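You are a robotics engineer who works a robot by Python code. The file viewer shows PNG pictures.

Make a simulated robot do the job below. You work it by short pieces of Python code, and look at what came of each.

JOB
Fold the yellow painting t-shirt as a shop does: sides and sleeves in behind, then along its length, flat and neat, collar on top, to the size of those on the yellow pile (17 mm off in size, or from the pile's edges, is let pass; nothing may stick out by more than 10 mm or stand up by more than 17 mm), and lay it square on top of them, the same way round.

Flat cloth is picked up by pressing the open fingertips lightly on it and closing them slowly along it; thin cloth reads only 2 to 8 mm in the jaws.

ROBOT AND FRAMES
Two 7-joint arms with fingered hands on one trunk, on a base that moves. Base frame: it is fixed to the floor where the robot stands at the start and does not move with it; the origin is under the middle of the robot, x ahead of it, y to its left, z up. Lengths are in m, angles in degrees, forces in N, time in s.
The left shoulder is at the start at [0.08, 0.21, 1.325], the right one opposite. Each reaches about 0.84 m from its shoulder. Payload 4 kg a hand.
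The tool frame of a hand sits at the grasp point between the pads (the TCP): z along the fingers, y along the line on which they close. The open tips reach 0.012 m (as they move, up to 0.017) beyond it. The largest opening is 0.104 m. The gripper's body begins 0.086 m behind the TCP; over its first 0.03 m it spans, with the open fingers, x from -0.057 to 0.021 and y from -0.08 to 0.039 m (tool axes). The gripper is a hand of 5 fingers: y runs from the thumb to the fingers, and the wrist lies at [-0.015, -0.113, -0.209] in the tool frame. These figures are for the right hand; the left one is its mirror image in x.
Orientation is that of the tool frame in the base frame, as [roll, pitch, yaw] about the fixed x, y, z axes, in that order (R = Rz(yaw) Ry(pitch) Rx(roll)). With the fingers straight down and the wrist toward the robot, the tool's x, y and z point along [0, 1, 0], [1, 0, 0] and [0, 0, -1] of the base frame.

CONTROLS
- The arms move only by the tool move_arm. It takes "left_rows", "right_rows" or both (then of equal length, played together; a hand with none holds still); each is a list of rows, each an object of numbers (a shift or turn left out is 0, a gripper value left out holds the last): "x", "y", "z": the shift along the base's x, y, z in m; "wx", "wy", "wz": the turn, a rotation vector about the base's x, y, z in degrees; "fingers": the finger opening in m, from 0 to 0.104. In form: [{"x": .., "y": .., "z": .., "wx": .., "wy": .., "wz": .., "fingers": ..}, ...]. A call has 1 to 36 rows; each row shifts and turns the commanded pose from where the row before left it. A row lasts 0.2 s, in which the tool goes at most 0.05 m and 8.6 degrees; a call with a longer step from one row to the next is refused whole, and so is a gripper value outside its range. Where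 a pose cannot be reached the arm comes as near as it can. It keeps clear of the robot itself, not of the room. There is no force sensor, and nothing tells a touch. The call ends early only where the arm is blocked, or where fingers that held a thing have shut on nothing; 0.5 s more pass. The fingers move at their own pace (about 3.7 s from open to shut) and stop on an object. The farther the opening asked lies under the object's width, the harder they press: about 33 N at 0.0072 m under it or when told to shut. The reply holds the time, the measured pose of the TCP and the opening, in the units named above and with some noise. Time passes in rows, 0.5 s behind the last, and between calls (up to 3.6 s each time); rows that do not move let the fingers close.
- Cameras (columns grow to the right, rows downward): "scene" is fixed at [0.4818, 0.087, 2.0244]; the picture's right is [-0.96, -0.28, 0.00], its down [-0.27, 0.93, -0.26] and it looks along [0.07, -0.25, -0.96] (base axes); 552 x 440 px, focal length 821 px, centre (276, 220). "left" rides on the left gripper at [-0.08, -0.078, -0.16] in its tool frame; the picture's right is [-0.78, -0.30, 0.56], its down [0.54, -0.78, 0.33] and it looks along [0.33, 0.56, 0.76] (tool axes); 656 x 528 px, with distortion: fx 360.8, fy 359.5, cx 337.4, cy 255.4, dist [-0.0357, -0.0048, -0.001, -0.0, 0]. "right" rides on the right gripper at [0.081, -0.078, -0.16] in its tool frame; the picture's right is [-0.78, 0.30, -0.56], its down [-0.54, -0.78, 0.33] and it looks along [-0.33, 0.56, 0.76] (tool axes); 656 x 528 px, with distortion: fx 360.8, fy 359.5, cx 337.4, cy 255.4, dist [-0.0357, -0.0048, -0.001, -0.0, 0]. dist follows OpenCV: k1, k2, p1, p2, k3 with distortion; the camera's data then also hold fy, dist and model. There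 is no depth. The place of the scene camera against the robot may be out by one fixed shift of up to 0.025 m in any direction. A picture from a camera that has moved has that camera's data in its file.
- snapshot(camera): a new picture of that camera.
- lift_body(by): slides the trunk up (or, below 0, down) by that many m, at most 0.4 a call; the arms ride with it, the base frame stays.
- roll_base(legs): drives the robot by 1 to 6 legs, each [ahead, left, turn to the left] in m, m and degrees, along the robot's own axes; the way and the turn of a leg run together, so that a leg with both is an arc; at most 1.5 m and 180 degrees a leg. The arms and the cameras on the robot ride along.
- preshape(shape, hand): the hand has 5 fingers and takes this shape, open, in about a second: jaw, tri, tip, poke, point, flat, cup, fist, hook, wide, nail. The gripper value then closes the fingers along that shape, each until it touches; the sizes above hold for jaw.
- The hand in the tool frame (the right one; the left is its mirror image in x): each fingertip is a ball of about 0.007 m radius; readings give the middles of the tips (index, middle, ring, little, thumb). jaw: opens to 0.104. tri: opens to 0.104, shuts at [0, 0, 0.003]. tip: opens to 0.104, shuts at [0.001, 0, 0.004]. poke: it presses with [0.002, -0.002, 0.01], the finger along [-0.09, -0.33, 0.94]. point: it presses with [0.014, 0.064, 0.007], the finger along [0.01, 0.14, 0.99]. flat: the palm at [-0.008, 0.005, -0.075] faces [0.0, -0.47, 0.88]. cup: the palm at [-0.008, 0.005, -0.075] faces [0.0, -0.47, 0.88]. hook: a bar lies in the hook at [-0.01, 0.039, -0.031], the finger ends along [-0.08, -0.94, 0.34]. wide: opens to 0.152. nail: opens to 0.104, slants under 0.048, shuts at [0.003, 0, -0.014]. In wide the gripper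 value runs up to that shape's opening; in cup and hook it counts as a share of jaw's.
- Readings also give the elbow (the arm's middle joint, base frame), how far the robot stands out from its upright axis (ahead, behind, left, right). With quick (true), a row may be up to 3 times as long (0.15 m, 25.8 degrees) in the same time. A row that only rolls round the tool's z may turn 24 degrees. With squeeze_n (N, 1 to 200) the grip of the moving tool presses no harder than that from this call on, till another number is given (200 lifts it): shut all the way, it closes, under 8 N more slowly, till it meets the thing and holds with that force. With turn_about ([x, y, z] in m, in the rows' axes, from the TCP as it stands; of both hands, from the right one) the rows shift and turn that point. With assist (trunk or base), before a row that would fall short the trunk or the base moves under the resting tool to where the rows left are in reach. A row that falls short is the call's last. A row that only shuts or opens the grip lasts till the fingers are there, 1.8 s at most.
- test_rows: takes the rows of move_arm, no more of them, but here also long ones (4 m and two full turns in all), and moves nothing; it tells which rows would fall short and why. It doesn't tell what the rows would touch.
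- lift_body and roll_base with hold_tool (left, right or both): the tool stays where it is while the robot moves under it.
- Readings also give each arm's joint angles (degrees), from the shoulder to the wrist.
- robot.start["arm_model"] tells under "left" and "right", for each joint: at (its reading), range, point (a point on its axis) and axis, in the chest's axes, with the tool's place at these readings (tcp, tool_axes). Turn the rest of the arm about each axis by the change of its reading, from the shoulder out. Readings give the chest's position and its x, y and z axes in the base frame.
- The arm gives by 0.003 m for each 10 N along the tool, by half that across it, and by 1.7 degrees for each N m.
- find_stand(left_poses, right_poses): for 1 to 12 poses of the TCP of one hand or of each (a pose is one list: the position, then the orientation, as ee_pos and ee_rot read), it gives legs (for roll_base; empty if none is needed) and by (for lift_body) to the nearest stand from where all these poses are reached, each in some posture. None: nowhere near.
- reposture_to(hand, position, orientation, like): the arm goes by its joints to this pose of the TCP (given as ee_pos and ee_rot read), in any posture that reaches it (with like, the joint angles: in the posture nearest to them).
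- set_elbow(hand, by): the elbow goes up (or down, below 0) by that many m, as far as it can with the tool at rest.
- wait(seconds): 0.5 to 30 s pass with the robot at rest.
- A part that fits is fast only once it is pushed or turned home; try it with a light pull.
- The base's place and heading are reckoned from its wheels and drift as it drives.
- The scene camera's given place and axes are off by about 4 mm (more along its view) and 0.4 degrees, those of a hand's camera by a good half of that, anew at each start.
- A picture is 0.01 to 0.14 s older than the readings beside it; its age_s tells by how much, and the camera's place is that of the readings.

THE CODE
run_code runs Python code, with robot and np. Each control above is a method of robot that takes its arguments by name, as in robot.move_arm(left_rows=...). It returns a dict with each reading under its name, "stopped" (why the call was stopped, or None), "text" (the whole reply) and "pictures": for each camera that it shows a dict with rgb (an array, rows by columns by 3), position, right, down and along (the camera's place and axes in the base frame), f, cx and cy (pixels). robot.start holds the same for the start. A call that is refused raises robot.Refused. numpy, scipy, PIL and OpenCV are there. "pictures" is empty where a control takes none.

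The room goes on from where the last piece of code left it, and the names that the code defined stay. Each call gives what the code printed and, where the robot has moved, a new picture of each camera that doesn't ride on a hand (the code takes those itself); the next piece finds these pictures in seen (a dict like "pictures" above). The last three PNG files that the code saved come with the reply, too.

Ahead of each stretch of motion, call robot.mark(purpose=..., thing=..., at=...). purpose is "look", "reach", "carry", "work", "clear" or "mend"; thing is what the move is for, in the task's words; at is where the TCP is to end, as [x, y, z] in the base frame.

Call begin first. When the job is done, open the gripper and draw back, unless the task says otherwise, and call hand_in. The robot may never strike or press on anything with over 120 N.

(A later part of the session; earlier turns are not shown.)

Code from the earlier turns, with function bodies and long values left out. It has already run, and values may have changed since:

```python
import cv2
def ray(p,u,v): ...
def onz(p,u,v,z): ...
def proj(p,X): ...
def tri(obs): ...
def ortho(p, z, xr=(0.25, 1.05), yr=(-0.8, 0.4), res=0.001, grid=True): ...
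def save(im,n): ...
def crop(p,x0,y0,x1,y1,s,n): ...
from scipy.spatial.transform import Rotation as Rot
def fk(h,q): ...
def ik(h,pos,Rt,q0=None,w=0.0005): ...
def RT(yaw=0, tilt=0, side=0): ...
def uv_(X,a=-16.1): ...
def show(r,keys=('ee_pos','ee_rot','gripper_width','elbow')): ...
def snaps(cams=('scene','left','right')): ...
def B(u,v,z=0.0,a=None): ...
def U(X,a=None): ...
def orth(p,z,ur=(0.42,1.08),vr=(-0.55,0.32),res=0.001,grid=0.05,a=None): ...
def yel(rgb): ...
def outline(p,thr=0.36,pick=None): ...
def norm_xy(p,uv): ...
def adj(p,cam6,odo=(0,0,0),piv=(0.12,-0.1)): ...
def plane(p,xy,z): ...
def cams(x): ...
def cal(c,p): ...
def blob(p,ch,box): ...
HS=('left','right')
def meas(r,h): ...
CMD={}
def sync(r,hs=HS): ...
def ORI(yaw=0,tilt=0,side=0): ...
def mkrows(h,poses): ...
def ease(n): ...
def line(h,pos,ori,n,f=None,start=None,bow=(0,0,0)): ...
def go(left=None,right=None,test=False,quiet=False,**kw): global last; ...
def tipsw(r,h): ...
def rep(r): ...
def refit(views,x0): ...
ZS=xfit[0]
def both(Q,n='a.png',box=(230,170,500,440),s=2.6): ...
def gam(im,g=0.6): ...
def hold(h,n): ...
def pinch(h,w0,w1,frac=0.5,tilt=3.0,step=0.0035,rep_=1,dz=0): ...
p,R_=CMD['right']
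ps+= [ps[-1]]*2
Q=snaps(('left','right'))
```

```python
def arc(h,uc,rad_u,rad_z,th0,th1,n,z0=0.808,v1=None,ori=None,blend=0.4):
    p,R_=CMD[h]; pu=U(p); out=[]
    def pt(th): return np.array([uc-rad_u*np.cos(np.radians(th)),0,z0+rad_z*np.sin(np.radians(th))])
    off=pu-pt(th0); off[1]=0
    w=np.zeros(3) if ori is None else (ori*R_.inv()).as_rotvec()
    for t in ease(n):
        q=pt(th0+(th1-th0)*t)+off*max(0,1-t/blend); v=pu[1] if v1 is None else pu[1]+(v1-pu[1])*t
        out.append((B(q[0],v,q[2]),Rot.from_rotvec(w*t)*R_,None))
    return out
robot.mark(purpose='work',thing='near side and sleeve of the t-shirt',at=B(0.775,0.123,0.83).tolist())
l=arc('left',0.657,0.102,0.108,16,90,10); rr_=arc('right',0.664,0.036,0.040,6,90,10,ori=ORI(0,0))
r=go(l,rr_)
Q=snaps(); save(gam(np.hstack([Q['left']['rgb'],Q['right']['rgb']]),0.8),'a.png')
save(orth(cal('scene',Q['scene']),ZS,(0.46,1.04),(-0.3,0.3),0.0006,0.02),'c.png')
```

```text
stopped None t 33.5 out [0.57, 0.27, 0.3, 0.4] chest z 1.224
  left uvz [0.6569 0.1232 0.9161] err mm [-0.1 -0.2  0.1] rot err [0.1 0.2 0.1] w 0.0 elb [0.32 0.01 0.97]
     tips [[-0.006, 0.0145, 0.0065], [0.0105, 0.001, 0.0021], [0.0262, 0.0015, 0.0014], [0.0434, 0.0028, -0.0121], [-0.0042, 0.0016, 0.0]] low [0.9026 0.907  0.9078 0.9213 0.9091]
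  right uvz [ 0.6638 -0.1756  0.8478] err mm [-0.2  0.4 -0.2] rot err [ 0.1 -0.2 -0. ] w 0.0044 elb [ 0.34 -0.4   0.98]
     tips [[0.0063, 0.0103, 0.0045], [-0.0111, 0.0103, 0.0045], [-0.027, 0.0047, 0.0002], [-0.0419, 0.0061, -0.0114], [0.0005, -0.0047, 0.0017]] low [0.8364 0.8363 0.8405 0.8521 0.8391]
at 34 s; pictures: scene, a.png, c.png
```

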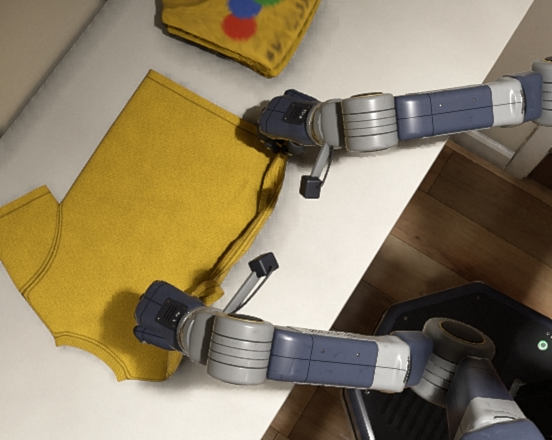

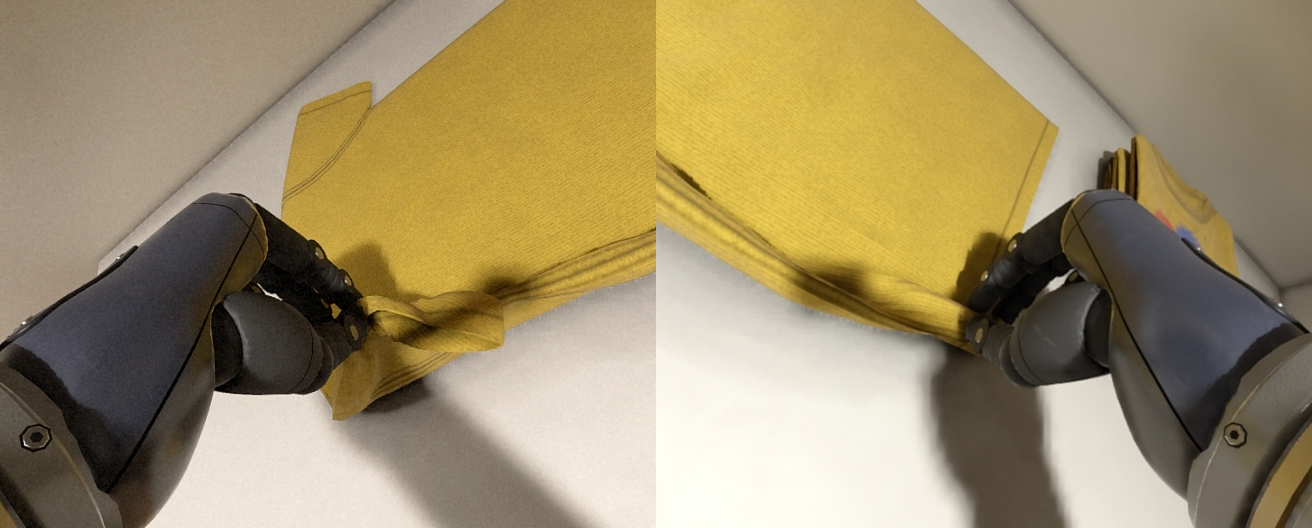

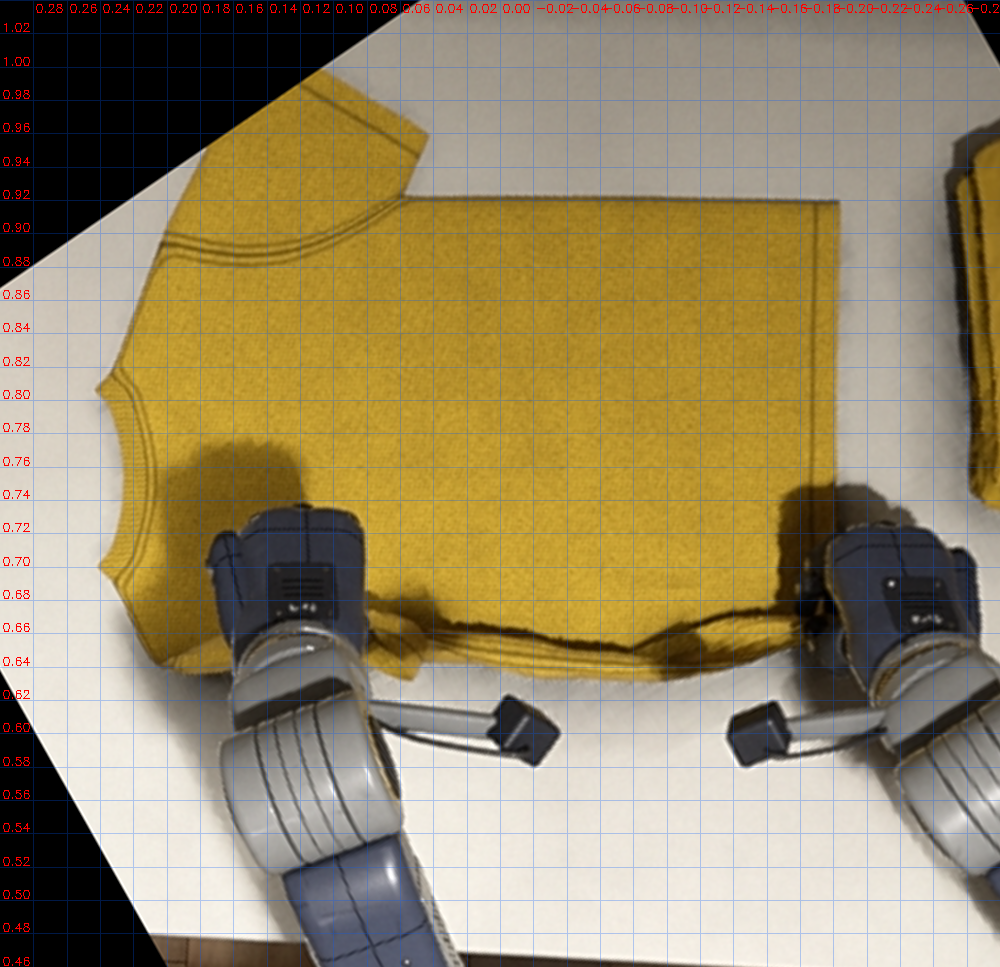

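```python
l=arc('left',0.657,0.118,0.108,90,152,8); rr_=arc('right',0.664,0.050,0.042,90,145,8)
go(l,rr_,test=True)
r=go(l,rr_)
def look(z=0.808,ur=(0.56,1.0),vr=(-0.26,0.3),res=0.0006):
    Q=snaps(); save(gam(np.hstack([Q['left']['rgb'],Q['right']['rgb']]),0.8),'a.png')
    save(orth(cal('scene',Q['scene']),z,ur,vr,res,0.02),'c.png'); return Q
Q=look()
save(np.hstack([orth(cal('left',Q['left']),0.808,(0.6,0.9),(-0.05,0.27),0.0005,0.02),orth(cal('right',Q['right']),0.808,(0.6,0.9),(-0.24,0.05),0.0005,0.02)]),'b.png')
```

```text
every row is in reach
left fingertips at the last pose, as now bent (base frame): [[0.781, -0.064, 0.853], [0.772, -0.044, 0.857], [0.776, -0.029, 0.858], [0.781, -0.014, 0.871], [0.769, -0.059, 0.859]]
right fingertips at the last pose, as now bent (base frame): [[0.656, -0.329, 0.828], [0.652, -0.345, 0.828], [0.643, -0.36, 0.832], [0.641, -0.376, 0.844], [0.641, -0.331, 0.831]]
stopped None t 36.0 out [0.66, 0.27, 0.3, 0.4] chest z 1.2242
  left uvz [0.7609 0.1228 0.8581] err mm [-0.3 -0.6 -0.6] rot err [0.1 0.1 0.1] w 0.0 elb [0.38 0.02 1.  ]
     tips [[-0.006, 0.0145, 0.0065], [0.0105, 0.001, 0.0021], [0.0262, 0.0015, 0.0014], [0.0434, 0.0028, -0.0121], [-0.0042, 0.0016, 0.0]] low [0.8447 0.849  0.8498 0.8633 0.8511]
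  right uvz [ 0.7043 -0.1758  0.8318] err mm [-0.6  0.2 -0.3] rot err [ 0.1 -0.2 -0. ] w 0.0047 elb [ 0.37 -0.39  0.99]
     tips [[0.0063, 0.0103, 0.0045], [-0.0114, 0.0096, 0.0034], [-0.0264, 0.0034, 0.0002], [-0.0426, 0.0055, -0.0124], [0.0014, -0.0054, 0.0014]] low [0.8204 0.8214 0.8245 0.8371 0.8234]
at 36 s; pictures: scene, a.png, c.png, b.png
```

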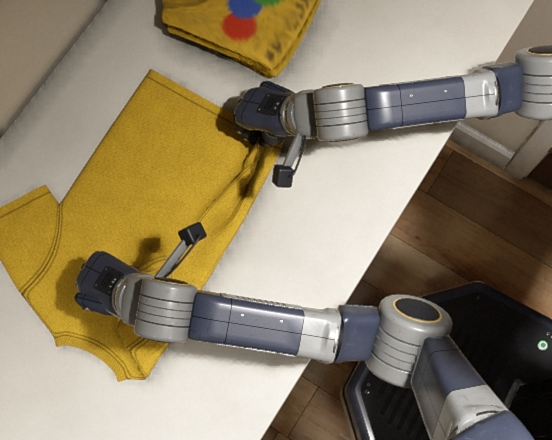

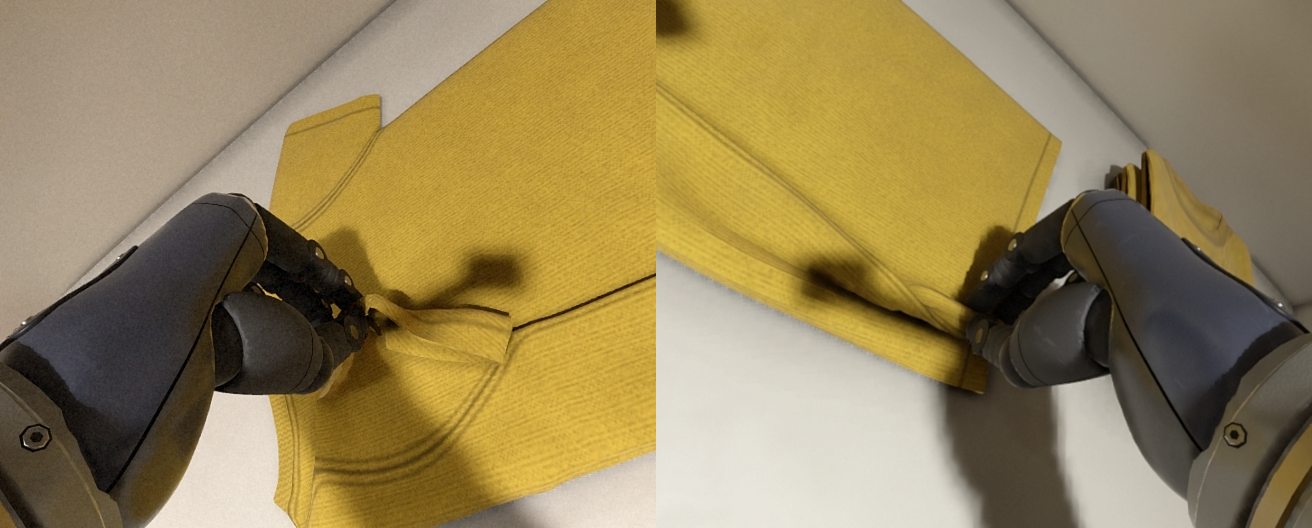

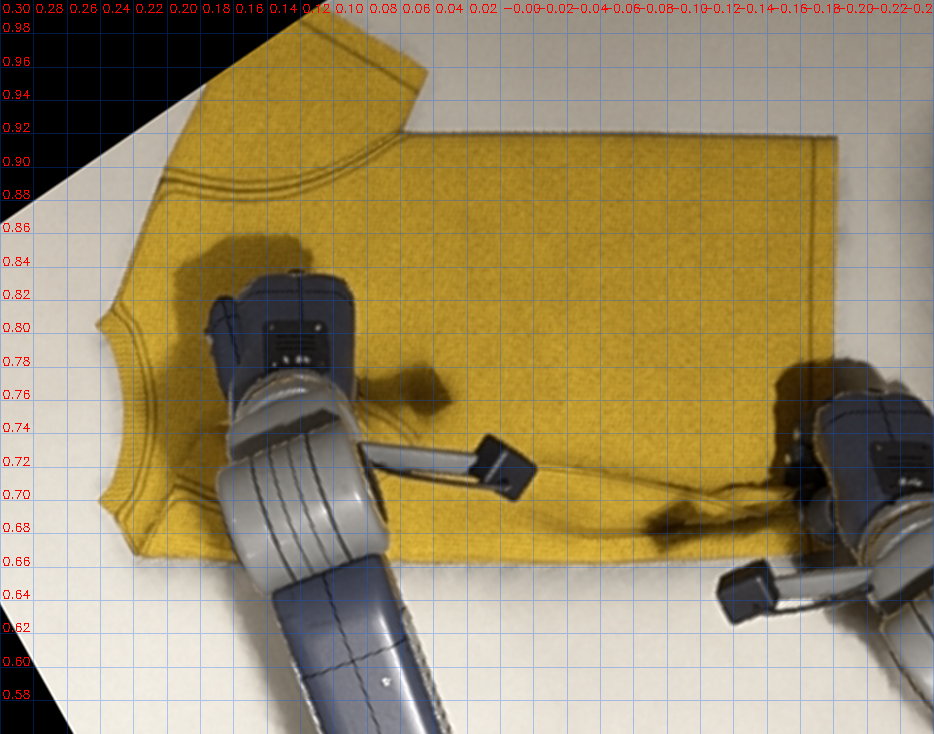

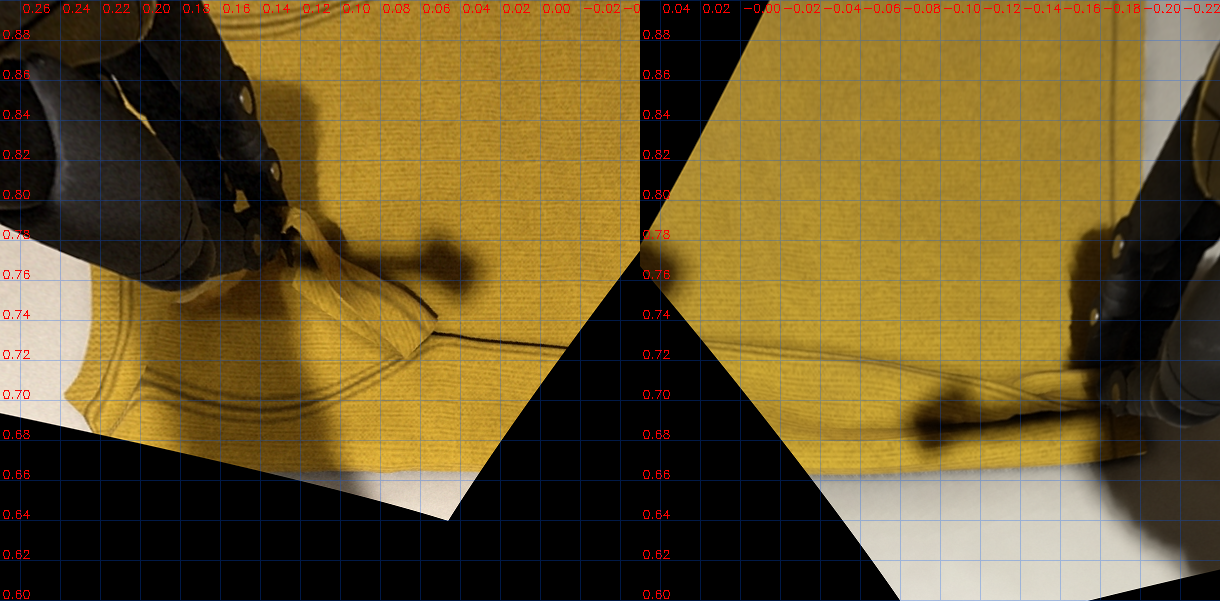

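```python
l=line('left',B(0.773,0.123,0.829),ORI(0,-24),6); rr_=line('right',B(0.707,-0.177,0.824),ORI(0,-28),6)
go(l,rr_,test=True)
r=go(l,rr_)
Q=snaps(); both(Q,box=(230,150,560,440),s=2.2)
```

```text
every row is in reach
left fingertips at the last pose, as now bent (base frame): [[0.789, -0.067, 0.818], [0.783, -0.048, 0.827], [0.787, -0.032, 0.827], [0.797, -0.018, 0.839], [0.78, -0.062, 0.828]]
right fingertips at the last pose, as now bent (base frame): [[0.655, -0.33, 0.816], [0.651, -0.346, 0.816], [0.645, -0.361, 0.822], [0.648, -0.379, 0.831], [0.643, -0.333, 0.825]]
stopped None t 38.1 out [0.71, 0.27, 0.29, 0.36] chest z 1.2247
  left uvz [0.7731 0.1225 0.8281] err mm [ 0.1 -0.5 -0.9] rot err [0.1 0.1 0.2] w 0.0 elb [0.46 0.06 1.07]
     tips [[-0.006, 0.0145, 0.0065], [0.0105, 0.001, 0.0021], [0.0262, 0.0015, 0.0014], [0.0434, 0.0028, -0.0121], [-0.0042, 0.0016, 0.0]] low [0.8092 0.8188 0.8193 0.8311 0.8204]
  right uvz [ 0.7068 -0.1771  0.8238] err mm [-0.2 -0.1 -0.2] rot err [-0.2 -0.1  0.1] w 0.0047 elb [ 0.45 -0.36  1.04]
     tips [[0.0065, 0.0086, 0.0034], [-0.0114, 0.0096, 0.0034], [-0.0264, 0.0034, 0.0002], [-0.0426, 0.0055, -0.0124], [0.0003, -0.0049, 0.0011]] low [0.8098 0.8094 0.8151 0.8254 0.8181]
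at 38 s; pictures: scene, a.png
```

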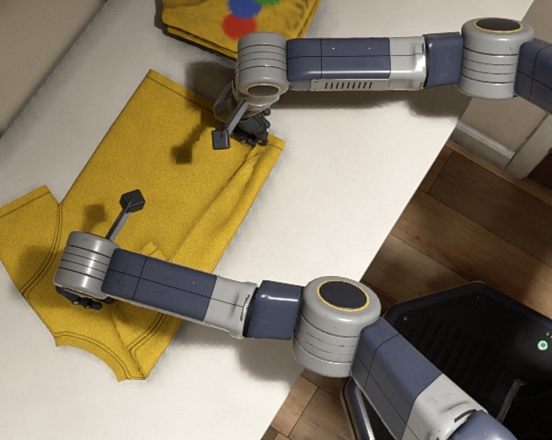

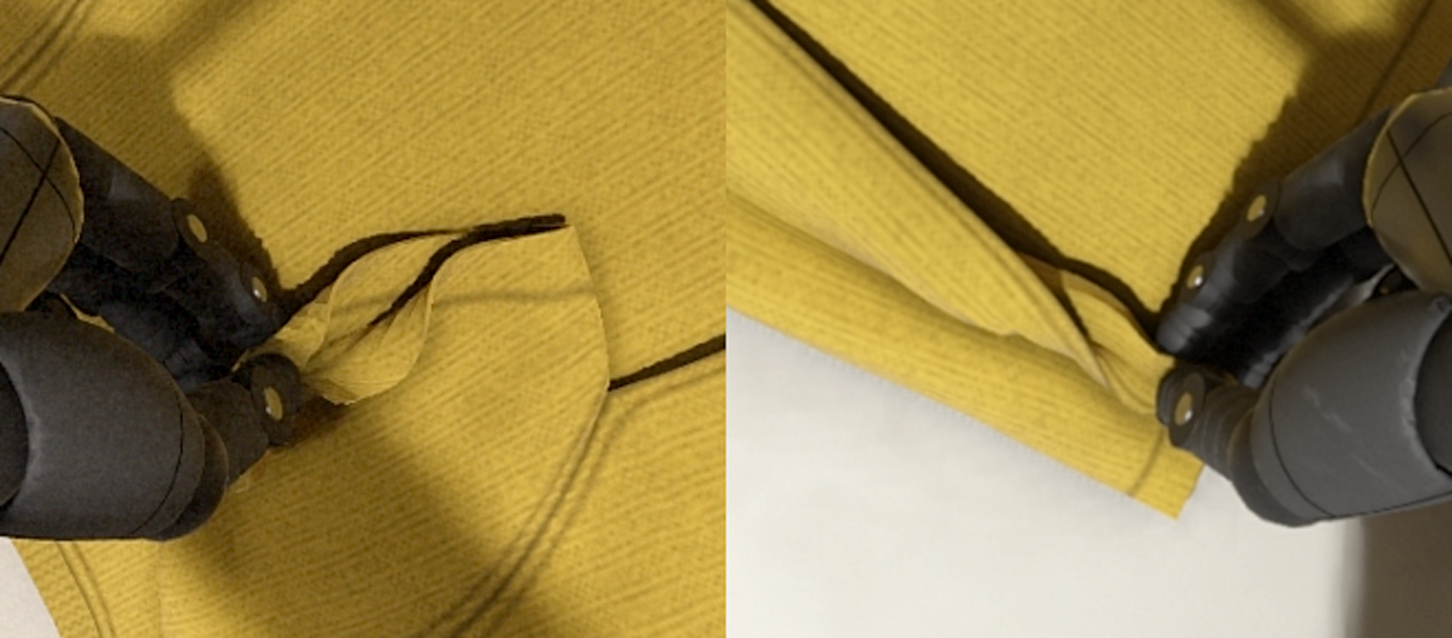

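```python
robot.mark(purpose='clear',thing='near side and sleeve of the t-shirt',at=B(0.78,0.123,0.85).tolist())
def release(h,w0,w1,d,n=7,ori=None):
    p,R_=CMD[h]; w=np.zeros(3) if ori is None else (ori*R_.inv()).as_rotvec()
    return [(p+d*(i+1)/n,Rot.from_rotvec(w*(i+1)/n)*R_,float(max(0.014,w0+(w1-w0)*(i+1)/n))) for i in range(n)]
r=go(release('left',0.004,0.04,B(0.004,0,0.016)),release('right',0.004,0.04,B(0.006,0,0.016)))
Q=snaps(); both(Q,box=(230,150,560,440),s=2.2)
```

```text
stopped None t 39.9 out [0.71, 0.27, 0.29, 0.37] chest z 1.2244
  left uvz [0.7771 0.1231 0.844 ] err mm [ 0.1  0.1 -1. ] rot err [ 0.1 -0.   0.2] w 0.0377 elb [0.47 0.06 1.07]
     tips [[-0.0059, 0.0278, 0.0044], [0.011, 0.0262, 0.004], [0.0269, 0.0266, 0.0003], [0.0436, 0.0291, -0.0119], [0.0004, -0.0266, 0.0027]] low [0.8217 0.8227 0.826  0.8361 0.8454]
  right uvz [ 0.7123 -0.1769  0.8394] err mm [-0.7  0.1 -0.6] rot err [-0.3 -0.2  0. ] w 0.0382 elb [ 0.46 -0.36  1.05]
     tips [[0.0054, 0.0266, 0.0041], [-0.0116, 0.0272, 0.0045], [-0.028, 0.028, 0.0002], [-0.0428, 0.029, -0.0116], [-0.0007, -0.0276, 0.0031]] low [0.8164 0.8158 0.8193 0.8293 0.8425]
at 40 s; pictures: scene, a.png
```

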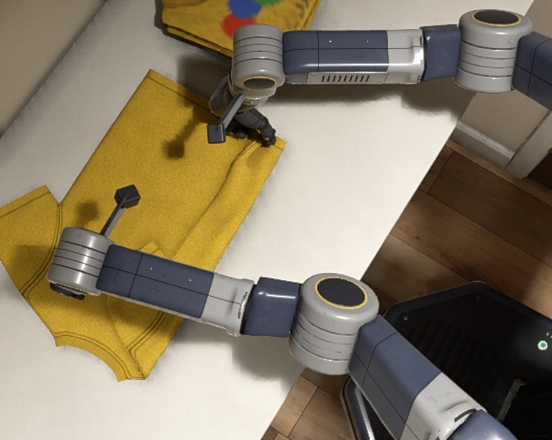

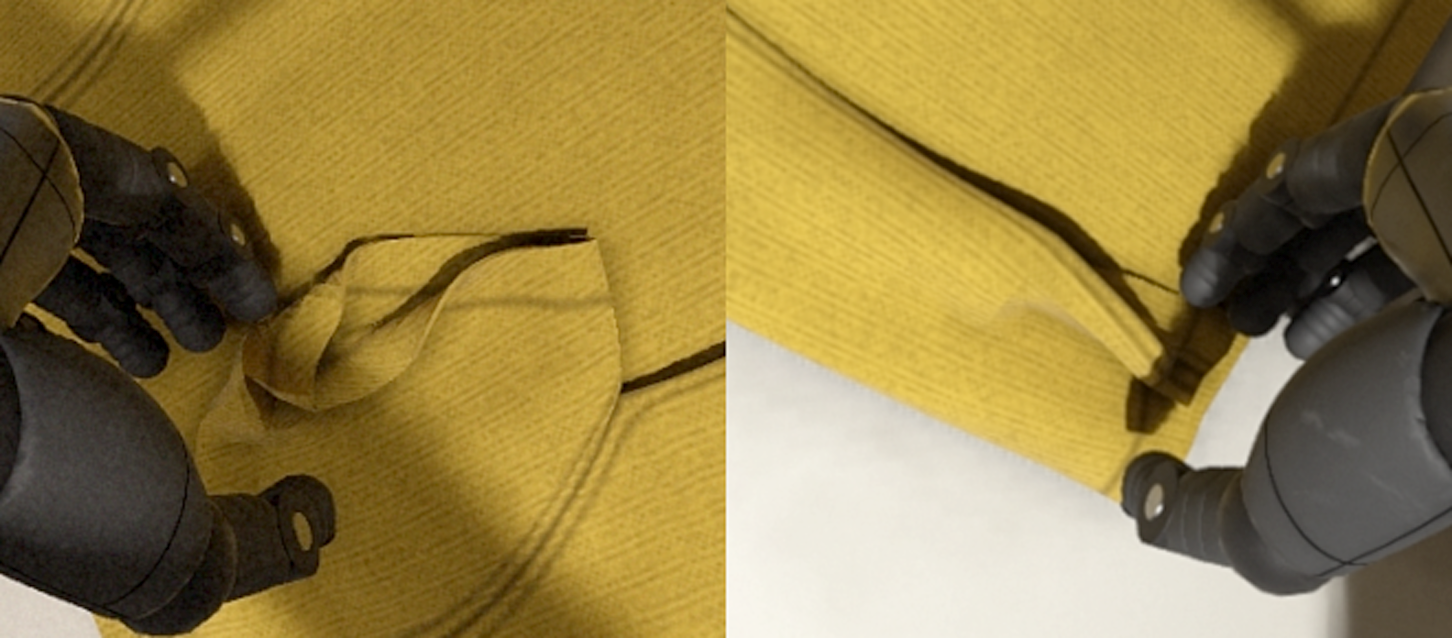

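```python
Qa=Q
def thumb_pose(u,v,zb,ori,w=0.04):
    return B(u,v,zb+0.007)-ori.apply([0,-(w/2+0.0072),0.003])
robot.mark(purpose='work',thing='curled sleeve tip and hem corner',at=B(0.85,0.128,0.83).tolist())
o=ORI(0,20)
l=line('left',thumb_pose(0.737,0.128,0.822,o),o,8,bow=(0,0,0.008)); rr_=line('right',thumb_pose(0.668,-0.187,0.822,o),o,8,bow=(0,0,0.008))
r=go(l,rr_)
Q=snaps(); both(Q,box=(230,150,560,440),s=2.2)
save(np.hstack([gam(orth(cal('left',q['left']),0.812,(0.68,0.86),(0.03,0.2),0.0003,0.02),0.7) for q in (Qa,Q)]),'b.png')
save(np.hstack([gam(orth(cal('right',q['right']),0.812,(0.62,0.80),(-0.23,-0.06),0.0003,0.02),0.7) for q in (Qa,Q)]),'c.png')
```

```text
stopped None t 42.1 out [0.67, 0.27, 0.3, 0.38] chest z 1.2246
  left uvz [0.7618 0.1275 0.8406] err mm [ 0.3 -0.5 -0.5] rot err [0.2 0.3 0. ] w 0.038 elb [0.3  0.04 0.95]
     tips [[-0.0059, 0.0278, 0.0044], [0.011, 0.0262, 0.004], [0.0269, 0.0266, 0.0003], [0.0436, 0.0291, -0.0119], [-0.0002, -0.028, 0.0031]] low [0.8388 0.8387 0.8423 0.8547 0.8212]
  right uvz [ 0.6925 -0.1873  0.8402] err mm [-0.1 -0.3 -0.9] rot err [-0.  -0.2 -0. ] w 0.0382 elb [ 0.28 -0.38  0.95]
     tips [[0.0054, 0.0266, 0.0041], [-0.0116, 0.0272, 0.0045], [-0.028, 0.028, 0.0002], [-0.0428, 0.029, -0.0116], [-0.0007, -0.0276, 0.0031]] low [0.8385 0.8384 0.8427 0.8541 0.8208]
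at 42 s; pictures: scene, a.png, b.png, c.png
```

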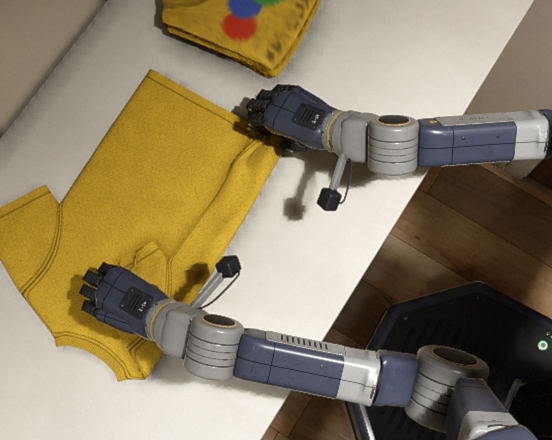

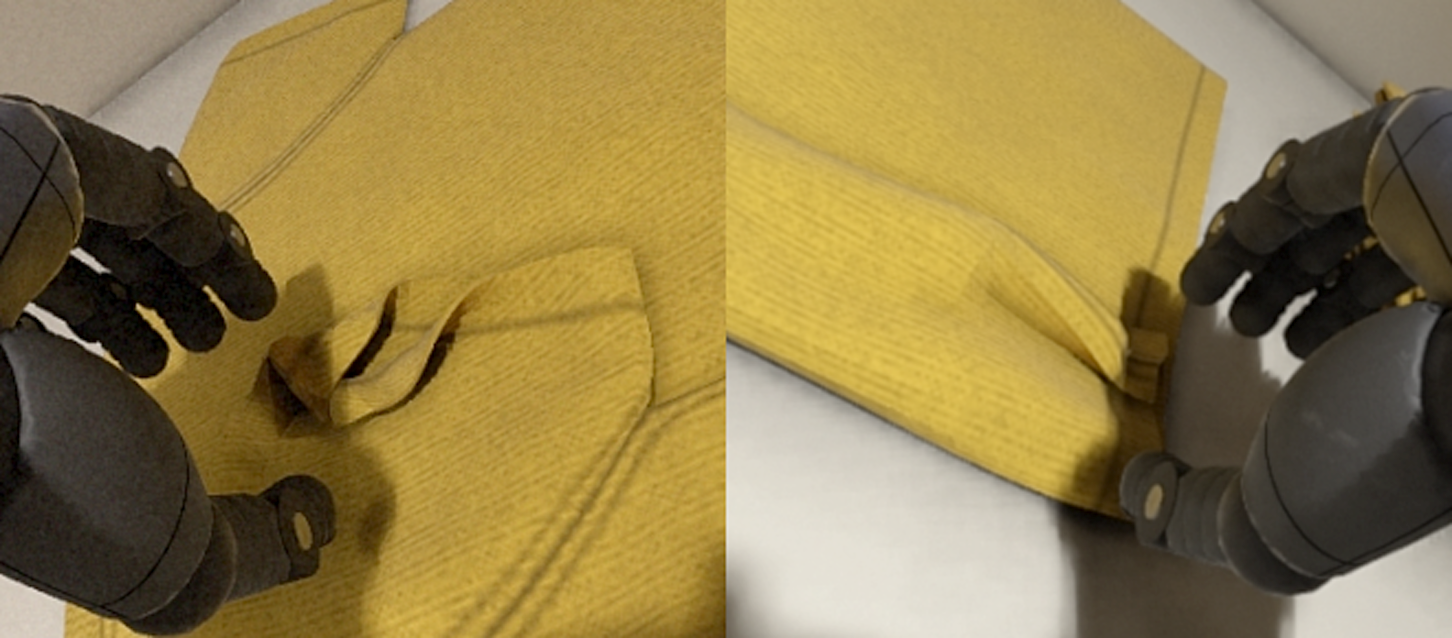

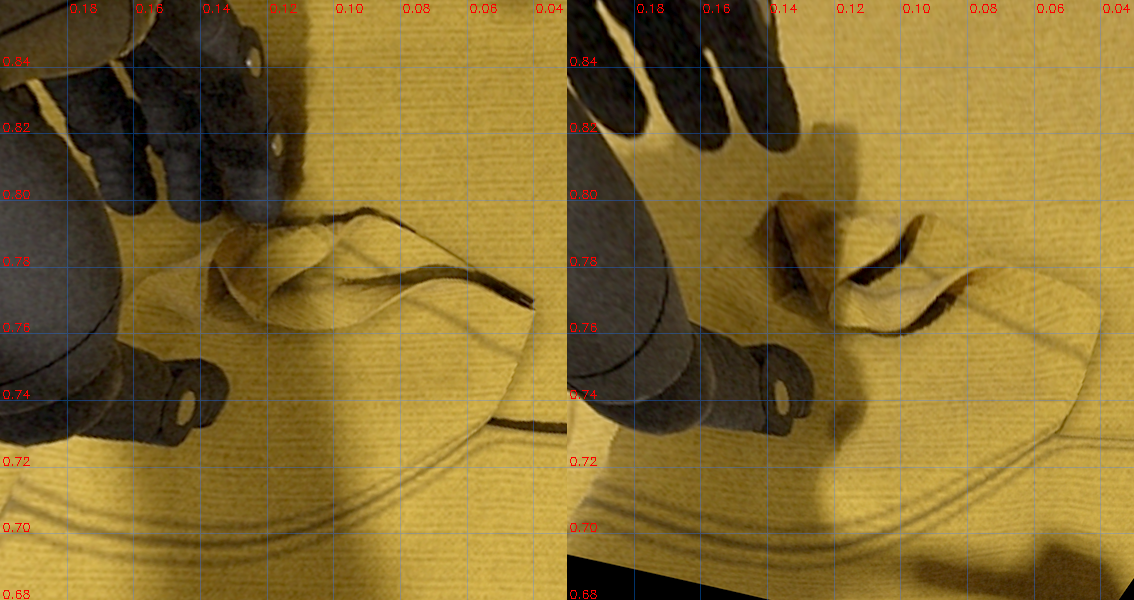

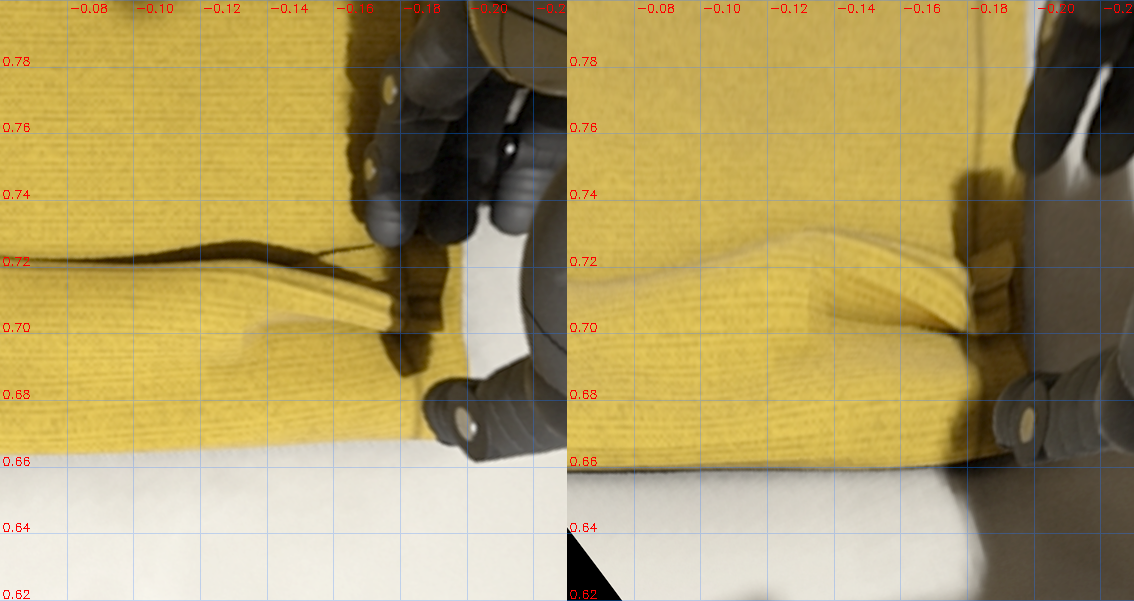

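```python
def tpath(pts,ori,w=0.04): return [(thumb_pose(u,v,z,ori,w),ori,None) for u,v,z in pts]
l=tpath([(0.741,0.124,0.816),(0.748,0.121,0.8125)]+[(u,0.121+(u-0.75)*0.08,0.8122-(u-0.75)*0.03) for u in np.linspace(0.758,0.83,8)]+[(0.838,0.128,0.818),(0.842,0.128,0.835)],o)
rr_=tpath([(0.674,-0.183,0.819),(0.682,-0.180,0.8165)]+[(u,-0.180,0.8155-(u-0.69)*0.09) for u in np.linspace(0.69,0.748,8)]+[(0.755,-0.18,0.818),(0.758,-0.18,0.835)],o)
go(l,rr_,test=True)
r=go(l,rr_)
Q=look()
```

```text
every row is in reach
left fingertips at the last pose, as now bent (base frame): [[0.897, -0.087, 0.86], [0.901, -0.07, 0.86], [0.903, -0.055, 0.863], [0.905, -0.039, 0.875], [0.848, -0.069, 0.842]]
right fingertips at the last pose, as now bent (base frame): [[0.748, -0.355, 0.86], [0.744, -0.371, 0.86], [0.739, -0.388, 0.864], [0.733, -0.402, 0.875], [0.696, -0.349, 0.842]]
stopped None t 44.9 out [0.78, 0.27, 0.3, 0.4] chest z 1.2246
  left uvz [0.8665 0.1266 0.8542] err mm [-0.  -1.4  0.1] rot err [0.2 0.3 0. ] w 0.038 elb [0.4  0.04 1.01]
     tips [[-0.0059, 0.0278, 0.0044], [0.011, 0.0262, 0.004], [0.0269, 0.0266, 0.0003], [0.0436, 0.0291, -0.0119], [-0.0002, -0.028, 0.0031]] low [0.8524 0.8523 0.8559 0.8683 0.8348]
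  right uvz [ 0.7825 -0.1794  0.8542] err mm [-0.1  0.6  0.1] rot err [ 0.1 -0.1 -0. ] w 0.0382 elb [ 0.37 -0.39  0.99]
     tips [[0.0054, 0.0266, 0.0041], [-0.0116, 0.0272, 0.0045], [-0.028, 0.028, 0.0002], [-0.0428, 0.029, -0.0116], [-0.0007, -0.0276, 0.0031]] low [0.8525 0.8523 0.8566 0.868  0.8348]
at 45 s; pictures: scene, a.png, c.png
```

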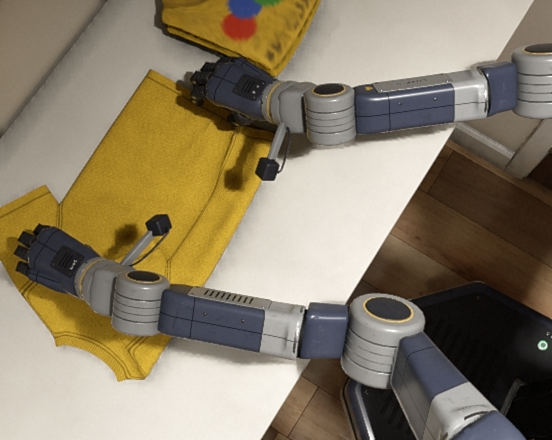

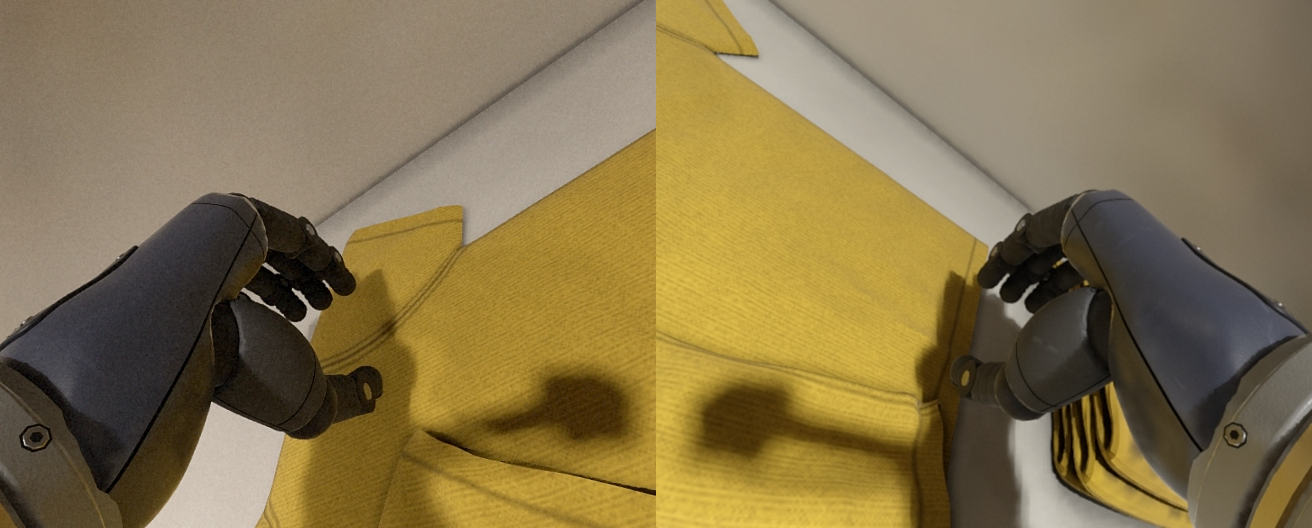

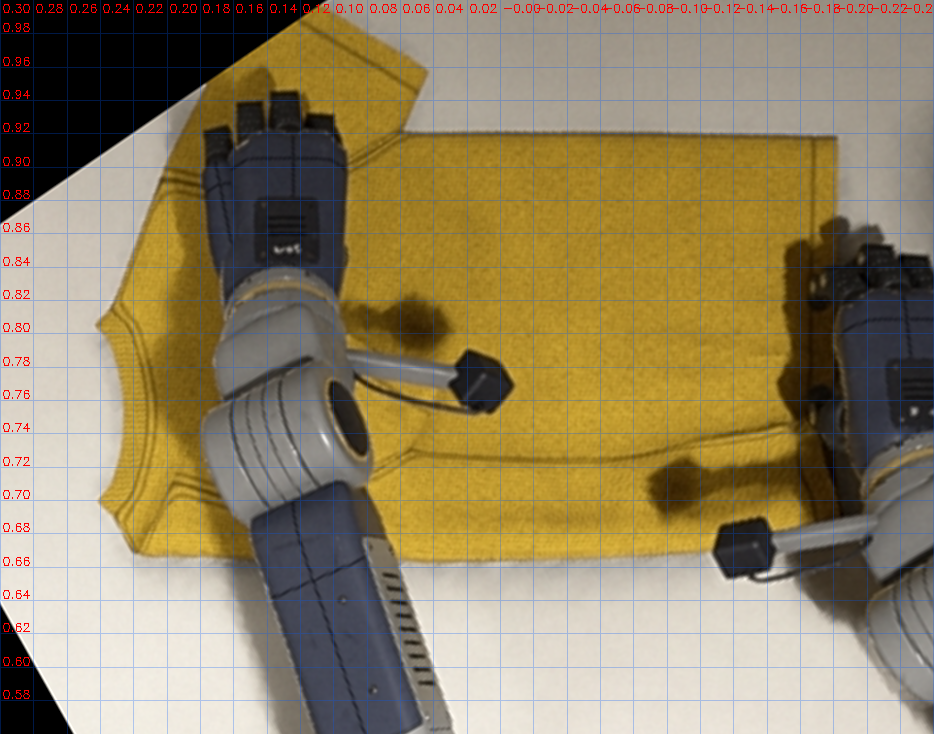

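```python
save(np.hstack([gam(orth(cal('left',Q['left']),0.807,(0.7,1.06),(-0.02,0.24),0.0005,0.02),0.7),gam(orth(cal('right',Q['right']),0.807,(0.62,0.98),(-0.26,0.05),0.0005,0.02),0.7)]),'a.png')
save(gam(cv2.resize(Q['right']['rgb'][330:528,330:560],None,fx=4,fy=4,interpolation=cv2.INTER_CUBIC),0.6),'b.png')
```

```text
Traceback (most recent call last):
  File "code31", line 2, in <module>
    save(np.hstack([gam(orth(cal('left',Q['left']),0.807,(0.7,1.06),(-0.02,0.24),0.0005,0.02),0.7),gam(orth(cal('right',Q['right']),0.807,(0.62,0.98),(-0.26,0.05),0.0005,0.02),0.7)]),'a.png')
         ~~~~~~~~~^^^^^^^^^^^^^^^^^^^^^^^^^^^^^^^^^^^^^^^^^^^^^^^^^^^^^^^^^^^^^^^^^^^^^^^^^^^^^^^^^^^^^^^^^^^^^^^^^^^^^^^^^^^^^^^^^^^^^^^^^^^^^^^^^^^^^^^^^^^^^^^^^^^^^^^^^^^^^^^^^^^^
ValueError: all the input array dimensions except for the concatenation axis must match exactly, but along dimension 0, the array at index 0 has size 721 and the array at index 1 has size 720
at 45 s; pictures: none, as the robot has not moved
```

```python
def hs(ims):
    h=min(i.shape[0] for i in ims); return np.hstack([i[:h] for i in ims])
save(hs([gam(orth(cal('left',Q['left']),0.807,(0.7,1.06),(-0.02,0.24),0.0005,0.02),0.7),gam(orth(cal('right',Q['right']),0.807,(0.62,0.98),(-0.26,0.05),0.0005,0.02),0.7)]),'a.png')
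save(gam(cv2.resize(Q['right']['rgb'][330:528,330:560],None,fx=4,fy=4,interpolation=cv2.INTER_CUBIC),0.6),'b.png')
```

```text
at 45 s; pictures: a.png, b.png
```

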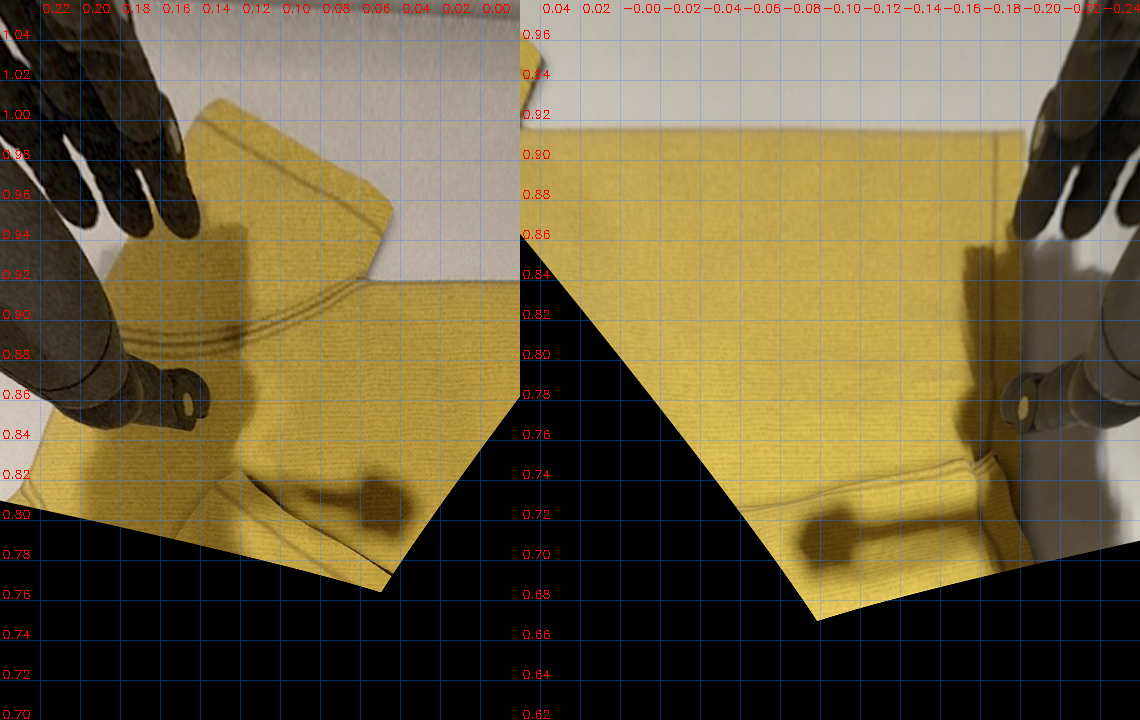

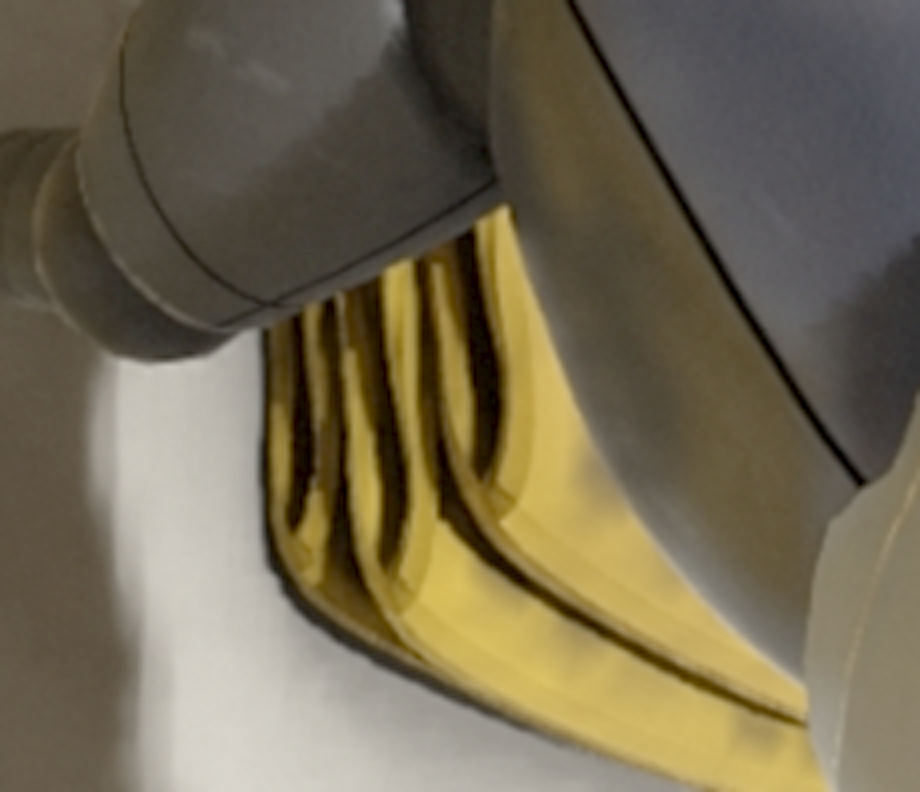

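```python
robot.mark(purpose='reach',thing='far sleeve and far hem corner of the t-shirt',at=B(0.975,0.12,0.815).tolist())
r=robot.roll_base(legs=[[0.14,0,0]],hold_tool='both'); last=r; show(r); sync(r)
l=line('left',B(0.972,0.120,0.838),ORI(0,2),6,0.030,bow=(0,0,0.004)); rr_=line('right',B(0.890,-0.176,0.838),ORI(0,2),6,0.026,bow=(0,0,0.004))
go(l,rr_,test=True)
Q=look()
```

```text
stopped None t 48.5 base [0.2573, -0.1286, -13.1] out [0.64, 0.27, 0.3, 0.38] chest [0.2602, -0.1328, 1.2246]
  left [0.8726, -0.0738, 0.8536] [160.2, -0.1, 76.9] 0.038 [0.41, -0.046, 0.943]
  right [0.7211, -0.3538, 0.8541] [159.9, 0.0, 76.9] 0.0382 [0.28, -0.457, 0.942]
every row is in reach
left fingertips at the last pose, as now bent (base frame): [[0.998, -0.119, 0.835], [1.002, -0.102, 0.835], [1.006, -0.087, 0.839], [1.011, -0.072, 0.851], [0.946, -0.1, 0.834]]
right fingertips at the last pose, as now bent (base frame): [[0.854, -0.376, 0.835], [0.85, -0.393, 0.835], [0.847, -0.409, 0.839], [0.844, -0.424, 0.851], [0.799, -0.369, 0.834]]
at 49 s; pictures: scene, a.png, c.png
```

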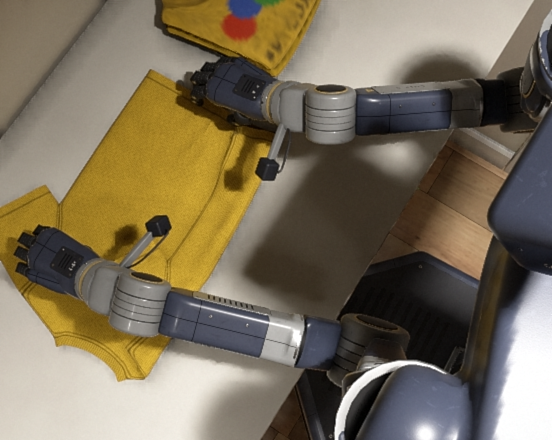

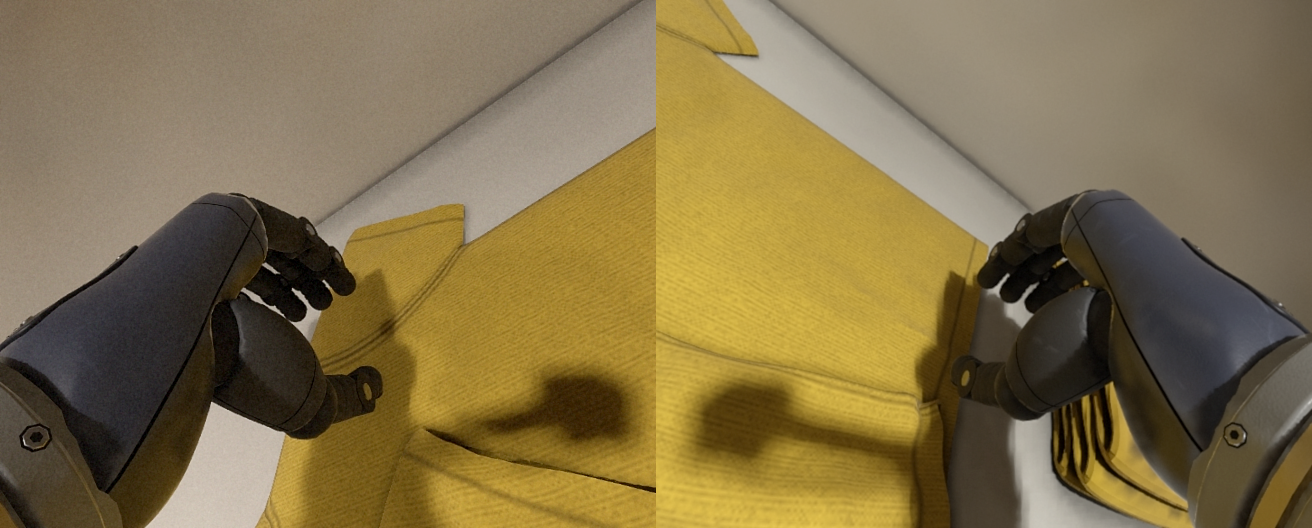

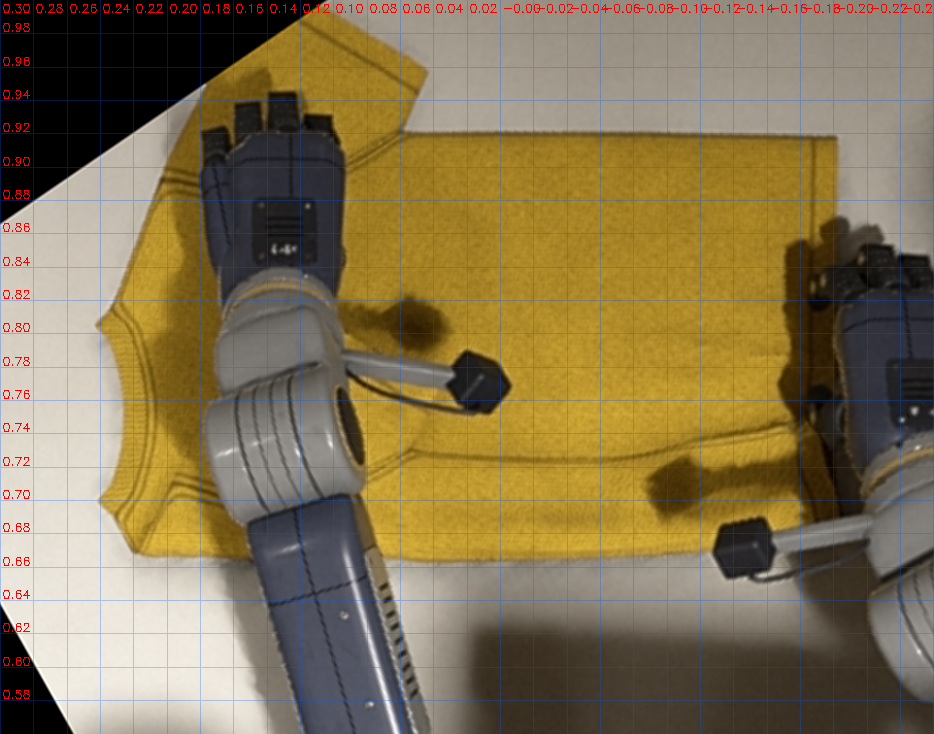

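```python
r=go(l,rr_)
Q=snaps()
def marks(im,r,h,ur,vr,res):
    im=im.copy()
    for i,t in enumerate(tipsw(r,h)):
        q=U(t); cv2.circle(im,(int((vr[1]-q[1])/res),int((ur[1]-q[0])/res)),int(0.005/res),(255,0,0) if i<4 else (0,255,0),1)
    return im
def hview(Q,h,z,c,half=0.09,res=0.0003,g=0.7,off=(0,0)):
    ur=(c[0]-half+off[0],c[0]+half+off[0]); vr=(c[1]-half+off[1],c[1]+half+off[1])
    return marks(gam(orth(cal(h,Q[h]),z,ur,vr,res,0.02),g),last,h,ur,vr,res)
save(hs([hview(Q,h,0.8045,U(CMD[h][0])) for h in HS]),'a.png')
save(gam(np.hstack([Q['left']['rgb'],Q['right']['rgb']]),0.8),'b.png')
```

```text
stopped None t 50.2 out [0.75, 0.27, 0.3, 0.39] chest z 1.2243
  left uvz [0.9722 0.1196 0.838 ] err mm [ 0.2 -0.4  0. ] rot err [-0.2  0.1  0.1] w 0.0307 elb [0.57 0.03 1.04]
     tips [[-0.0065, 0.0219, 0.004], [0.0113, 0.0216, 0.0032], [0.0271, 0.0228, -0.0007], [0.0429, 0.0251, -0.0123], [0.0004, -0.0226, 0.0027]] low [0.8278 0.8285 0.8324 0.844  0.8276]
  right uvz [ 0.89   -0.1757  0.8381] err mm [-0.   0.3  0.1] rot err [0.  0.2 0.2] w 0.0268 elb [ 0.54 -0.38  1.  ]
     tips [[0.0056, 0.0201, 0.0035], [-0.0105, 0.0188, 0.0037], [-0.0272, 0.0203, 0.0006], [-0.043, 0.0228, -0.012], [0.0002, -0.0209, 0.0035]] low [0.8282 0.828  0.8311 0.8438 0.8269]
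at 50 s; pictures: scene, a.png, b.png
```

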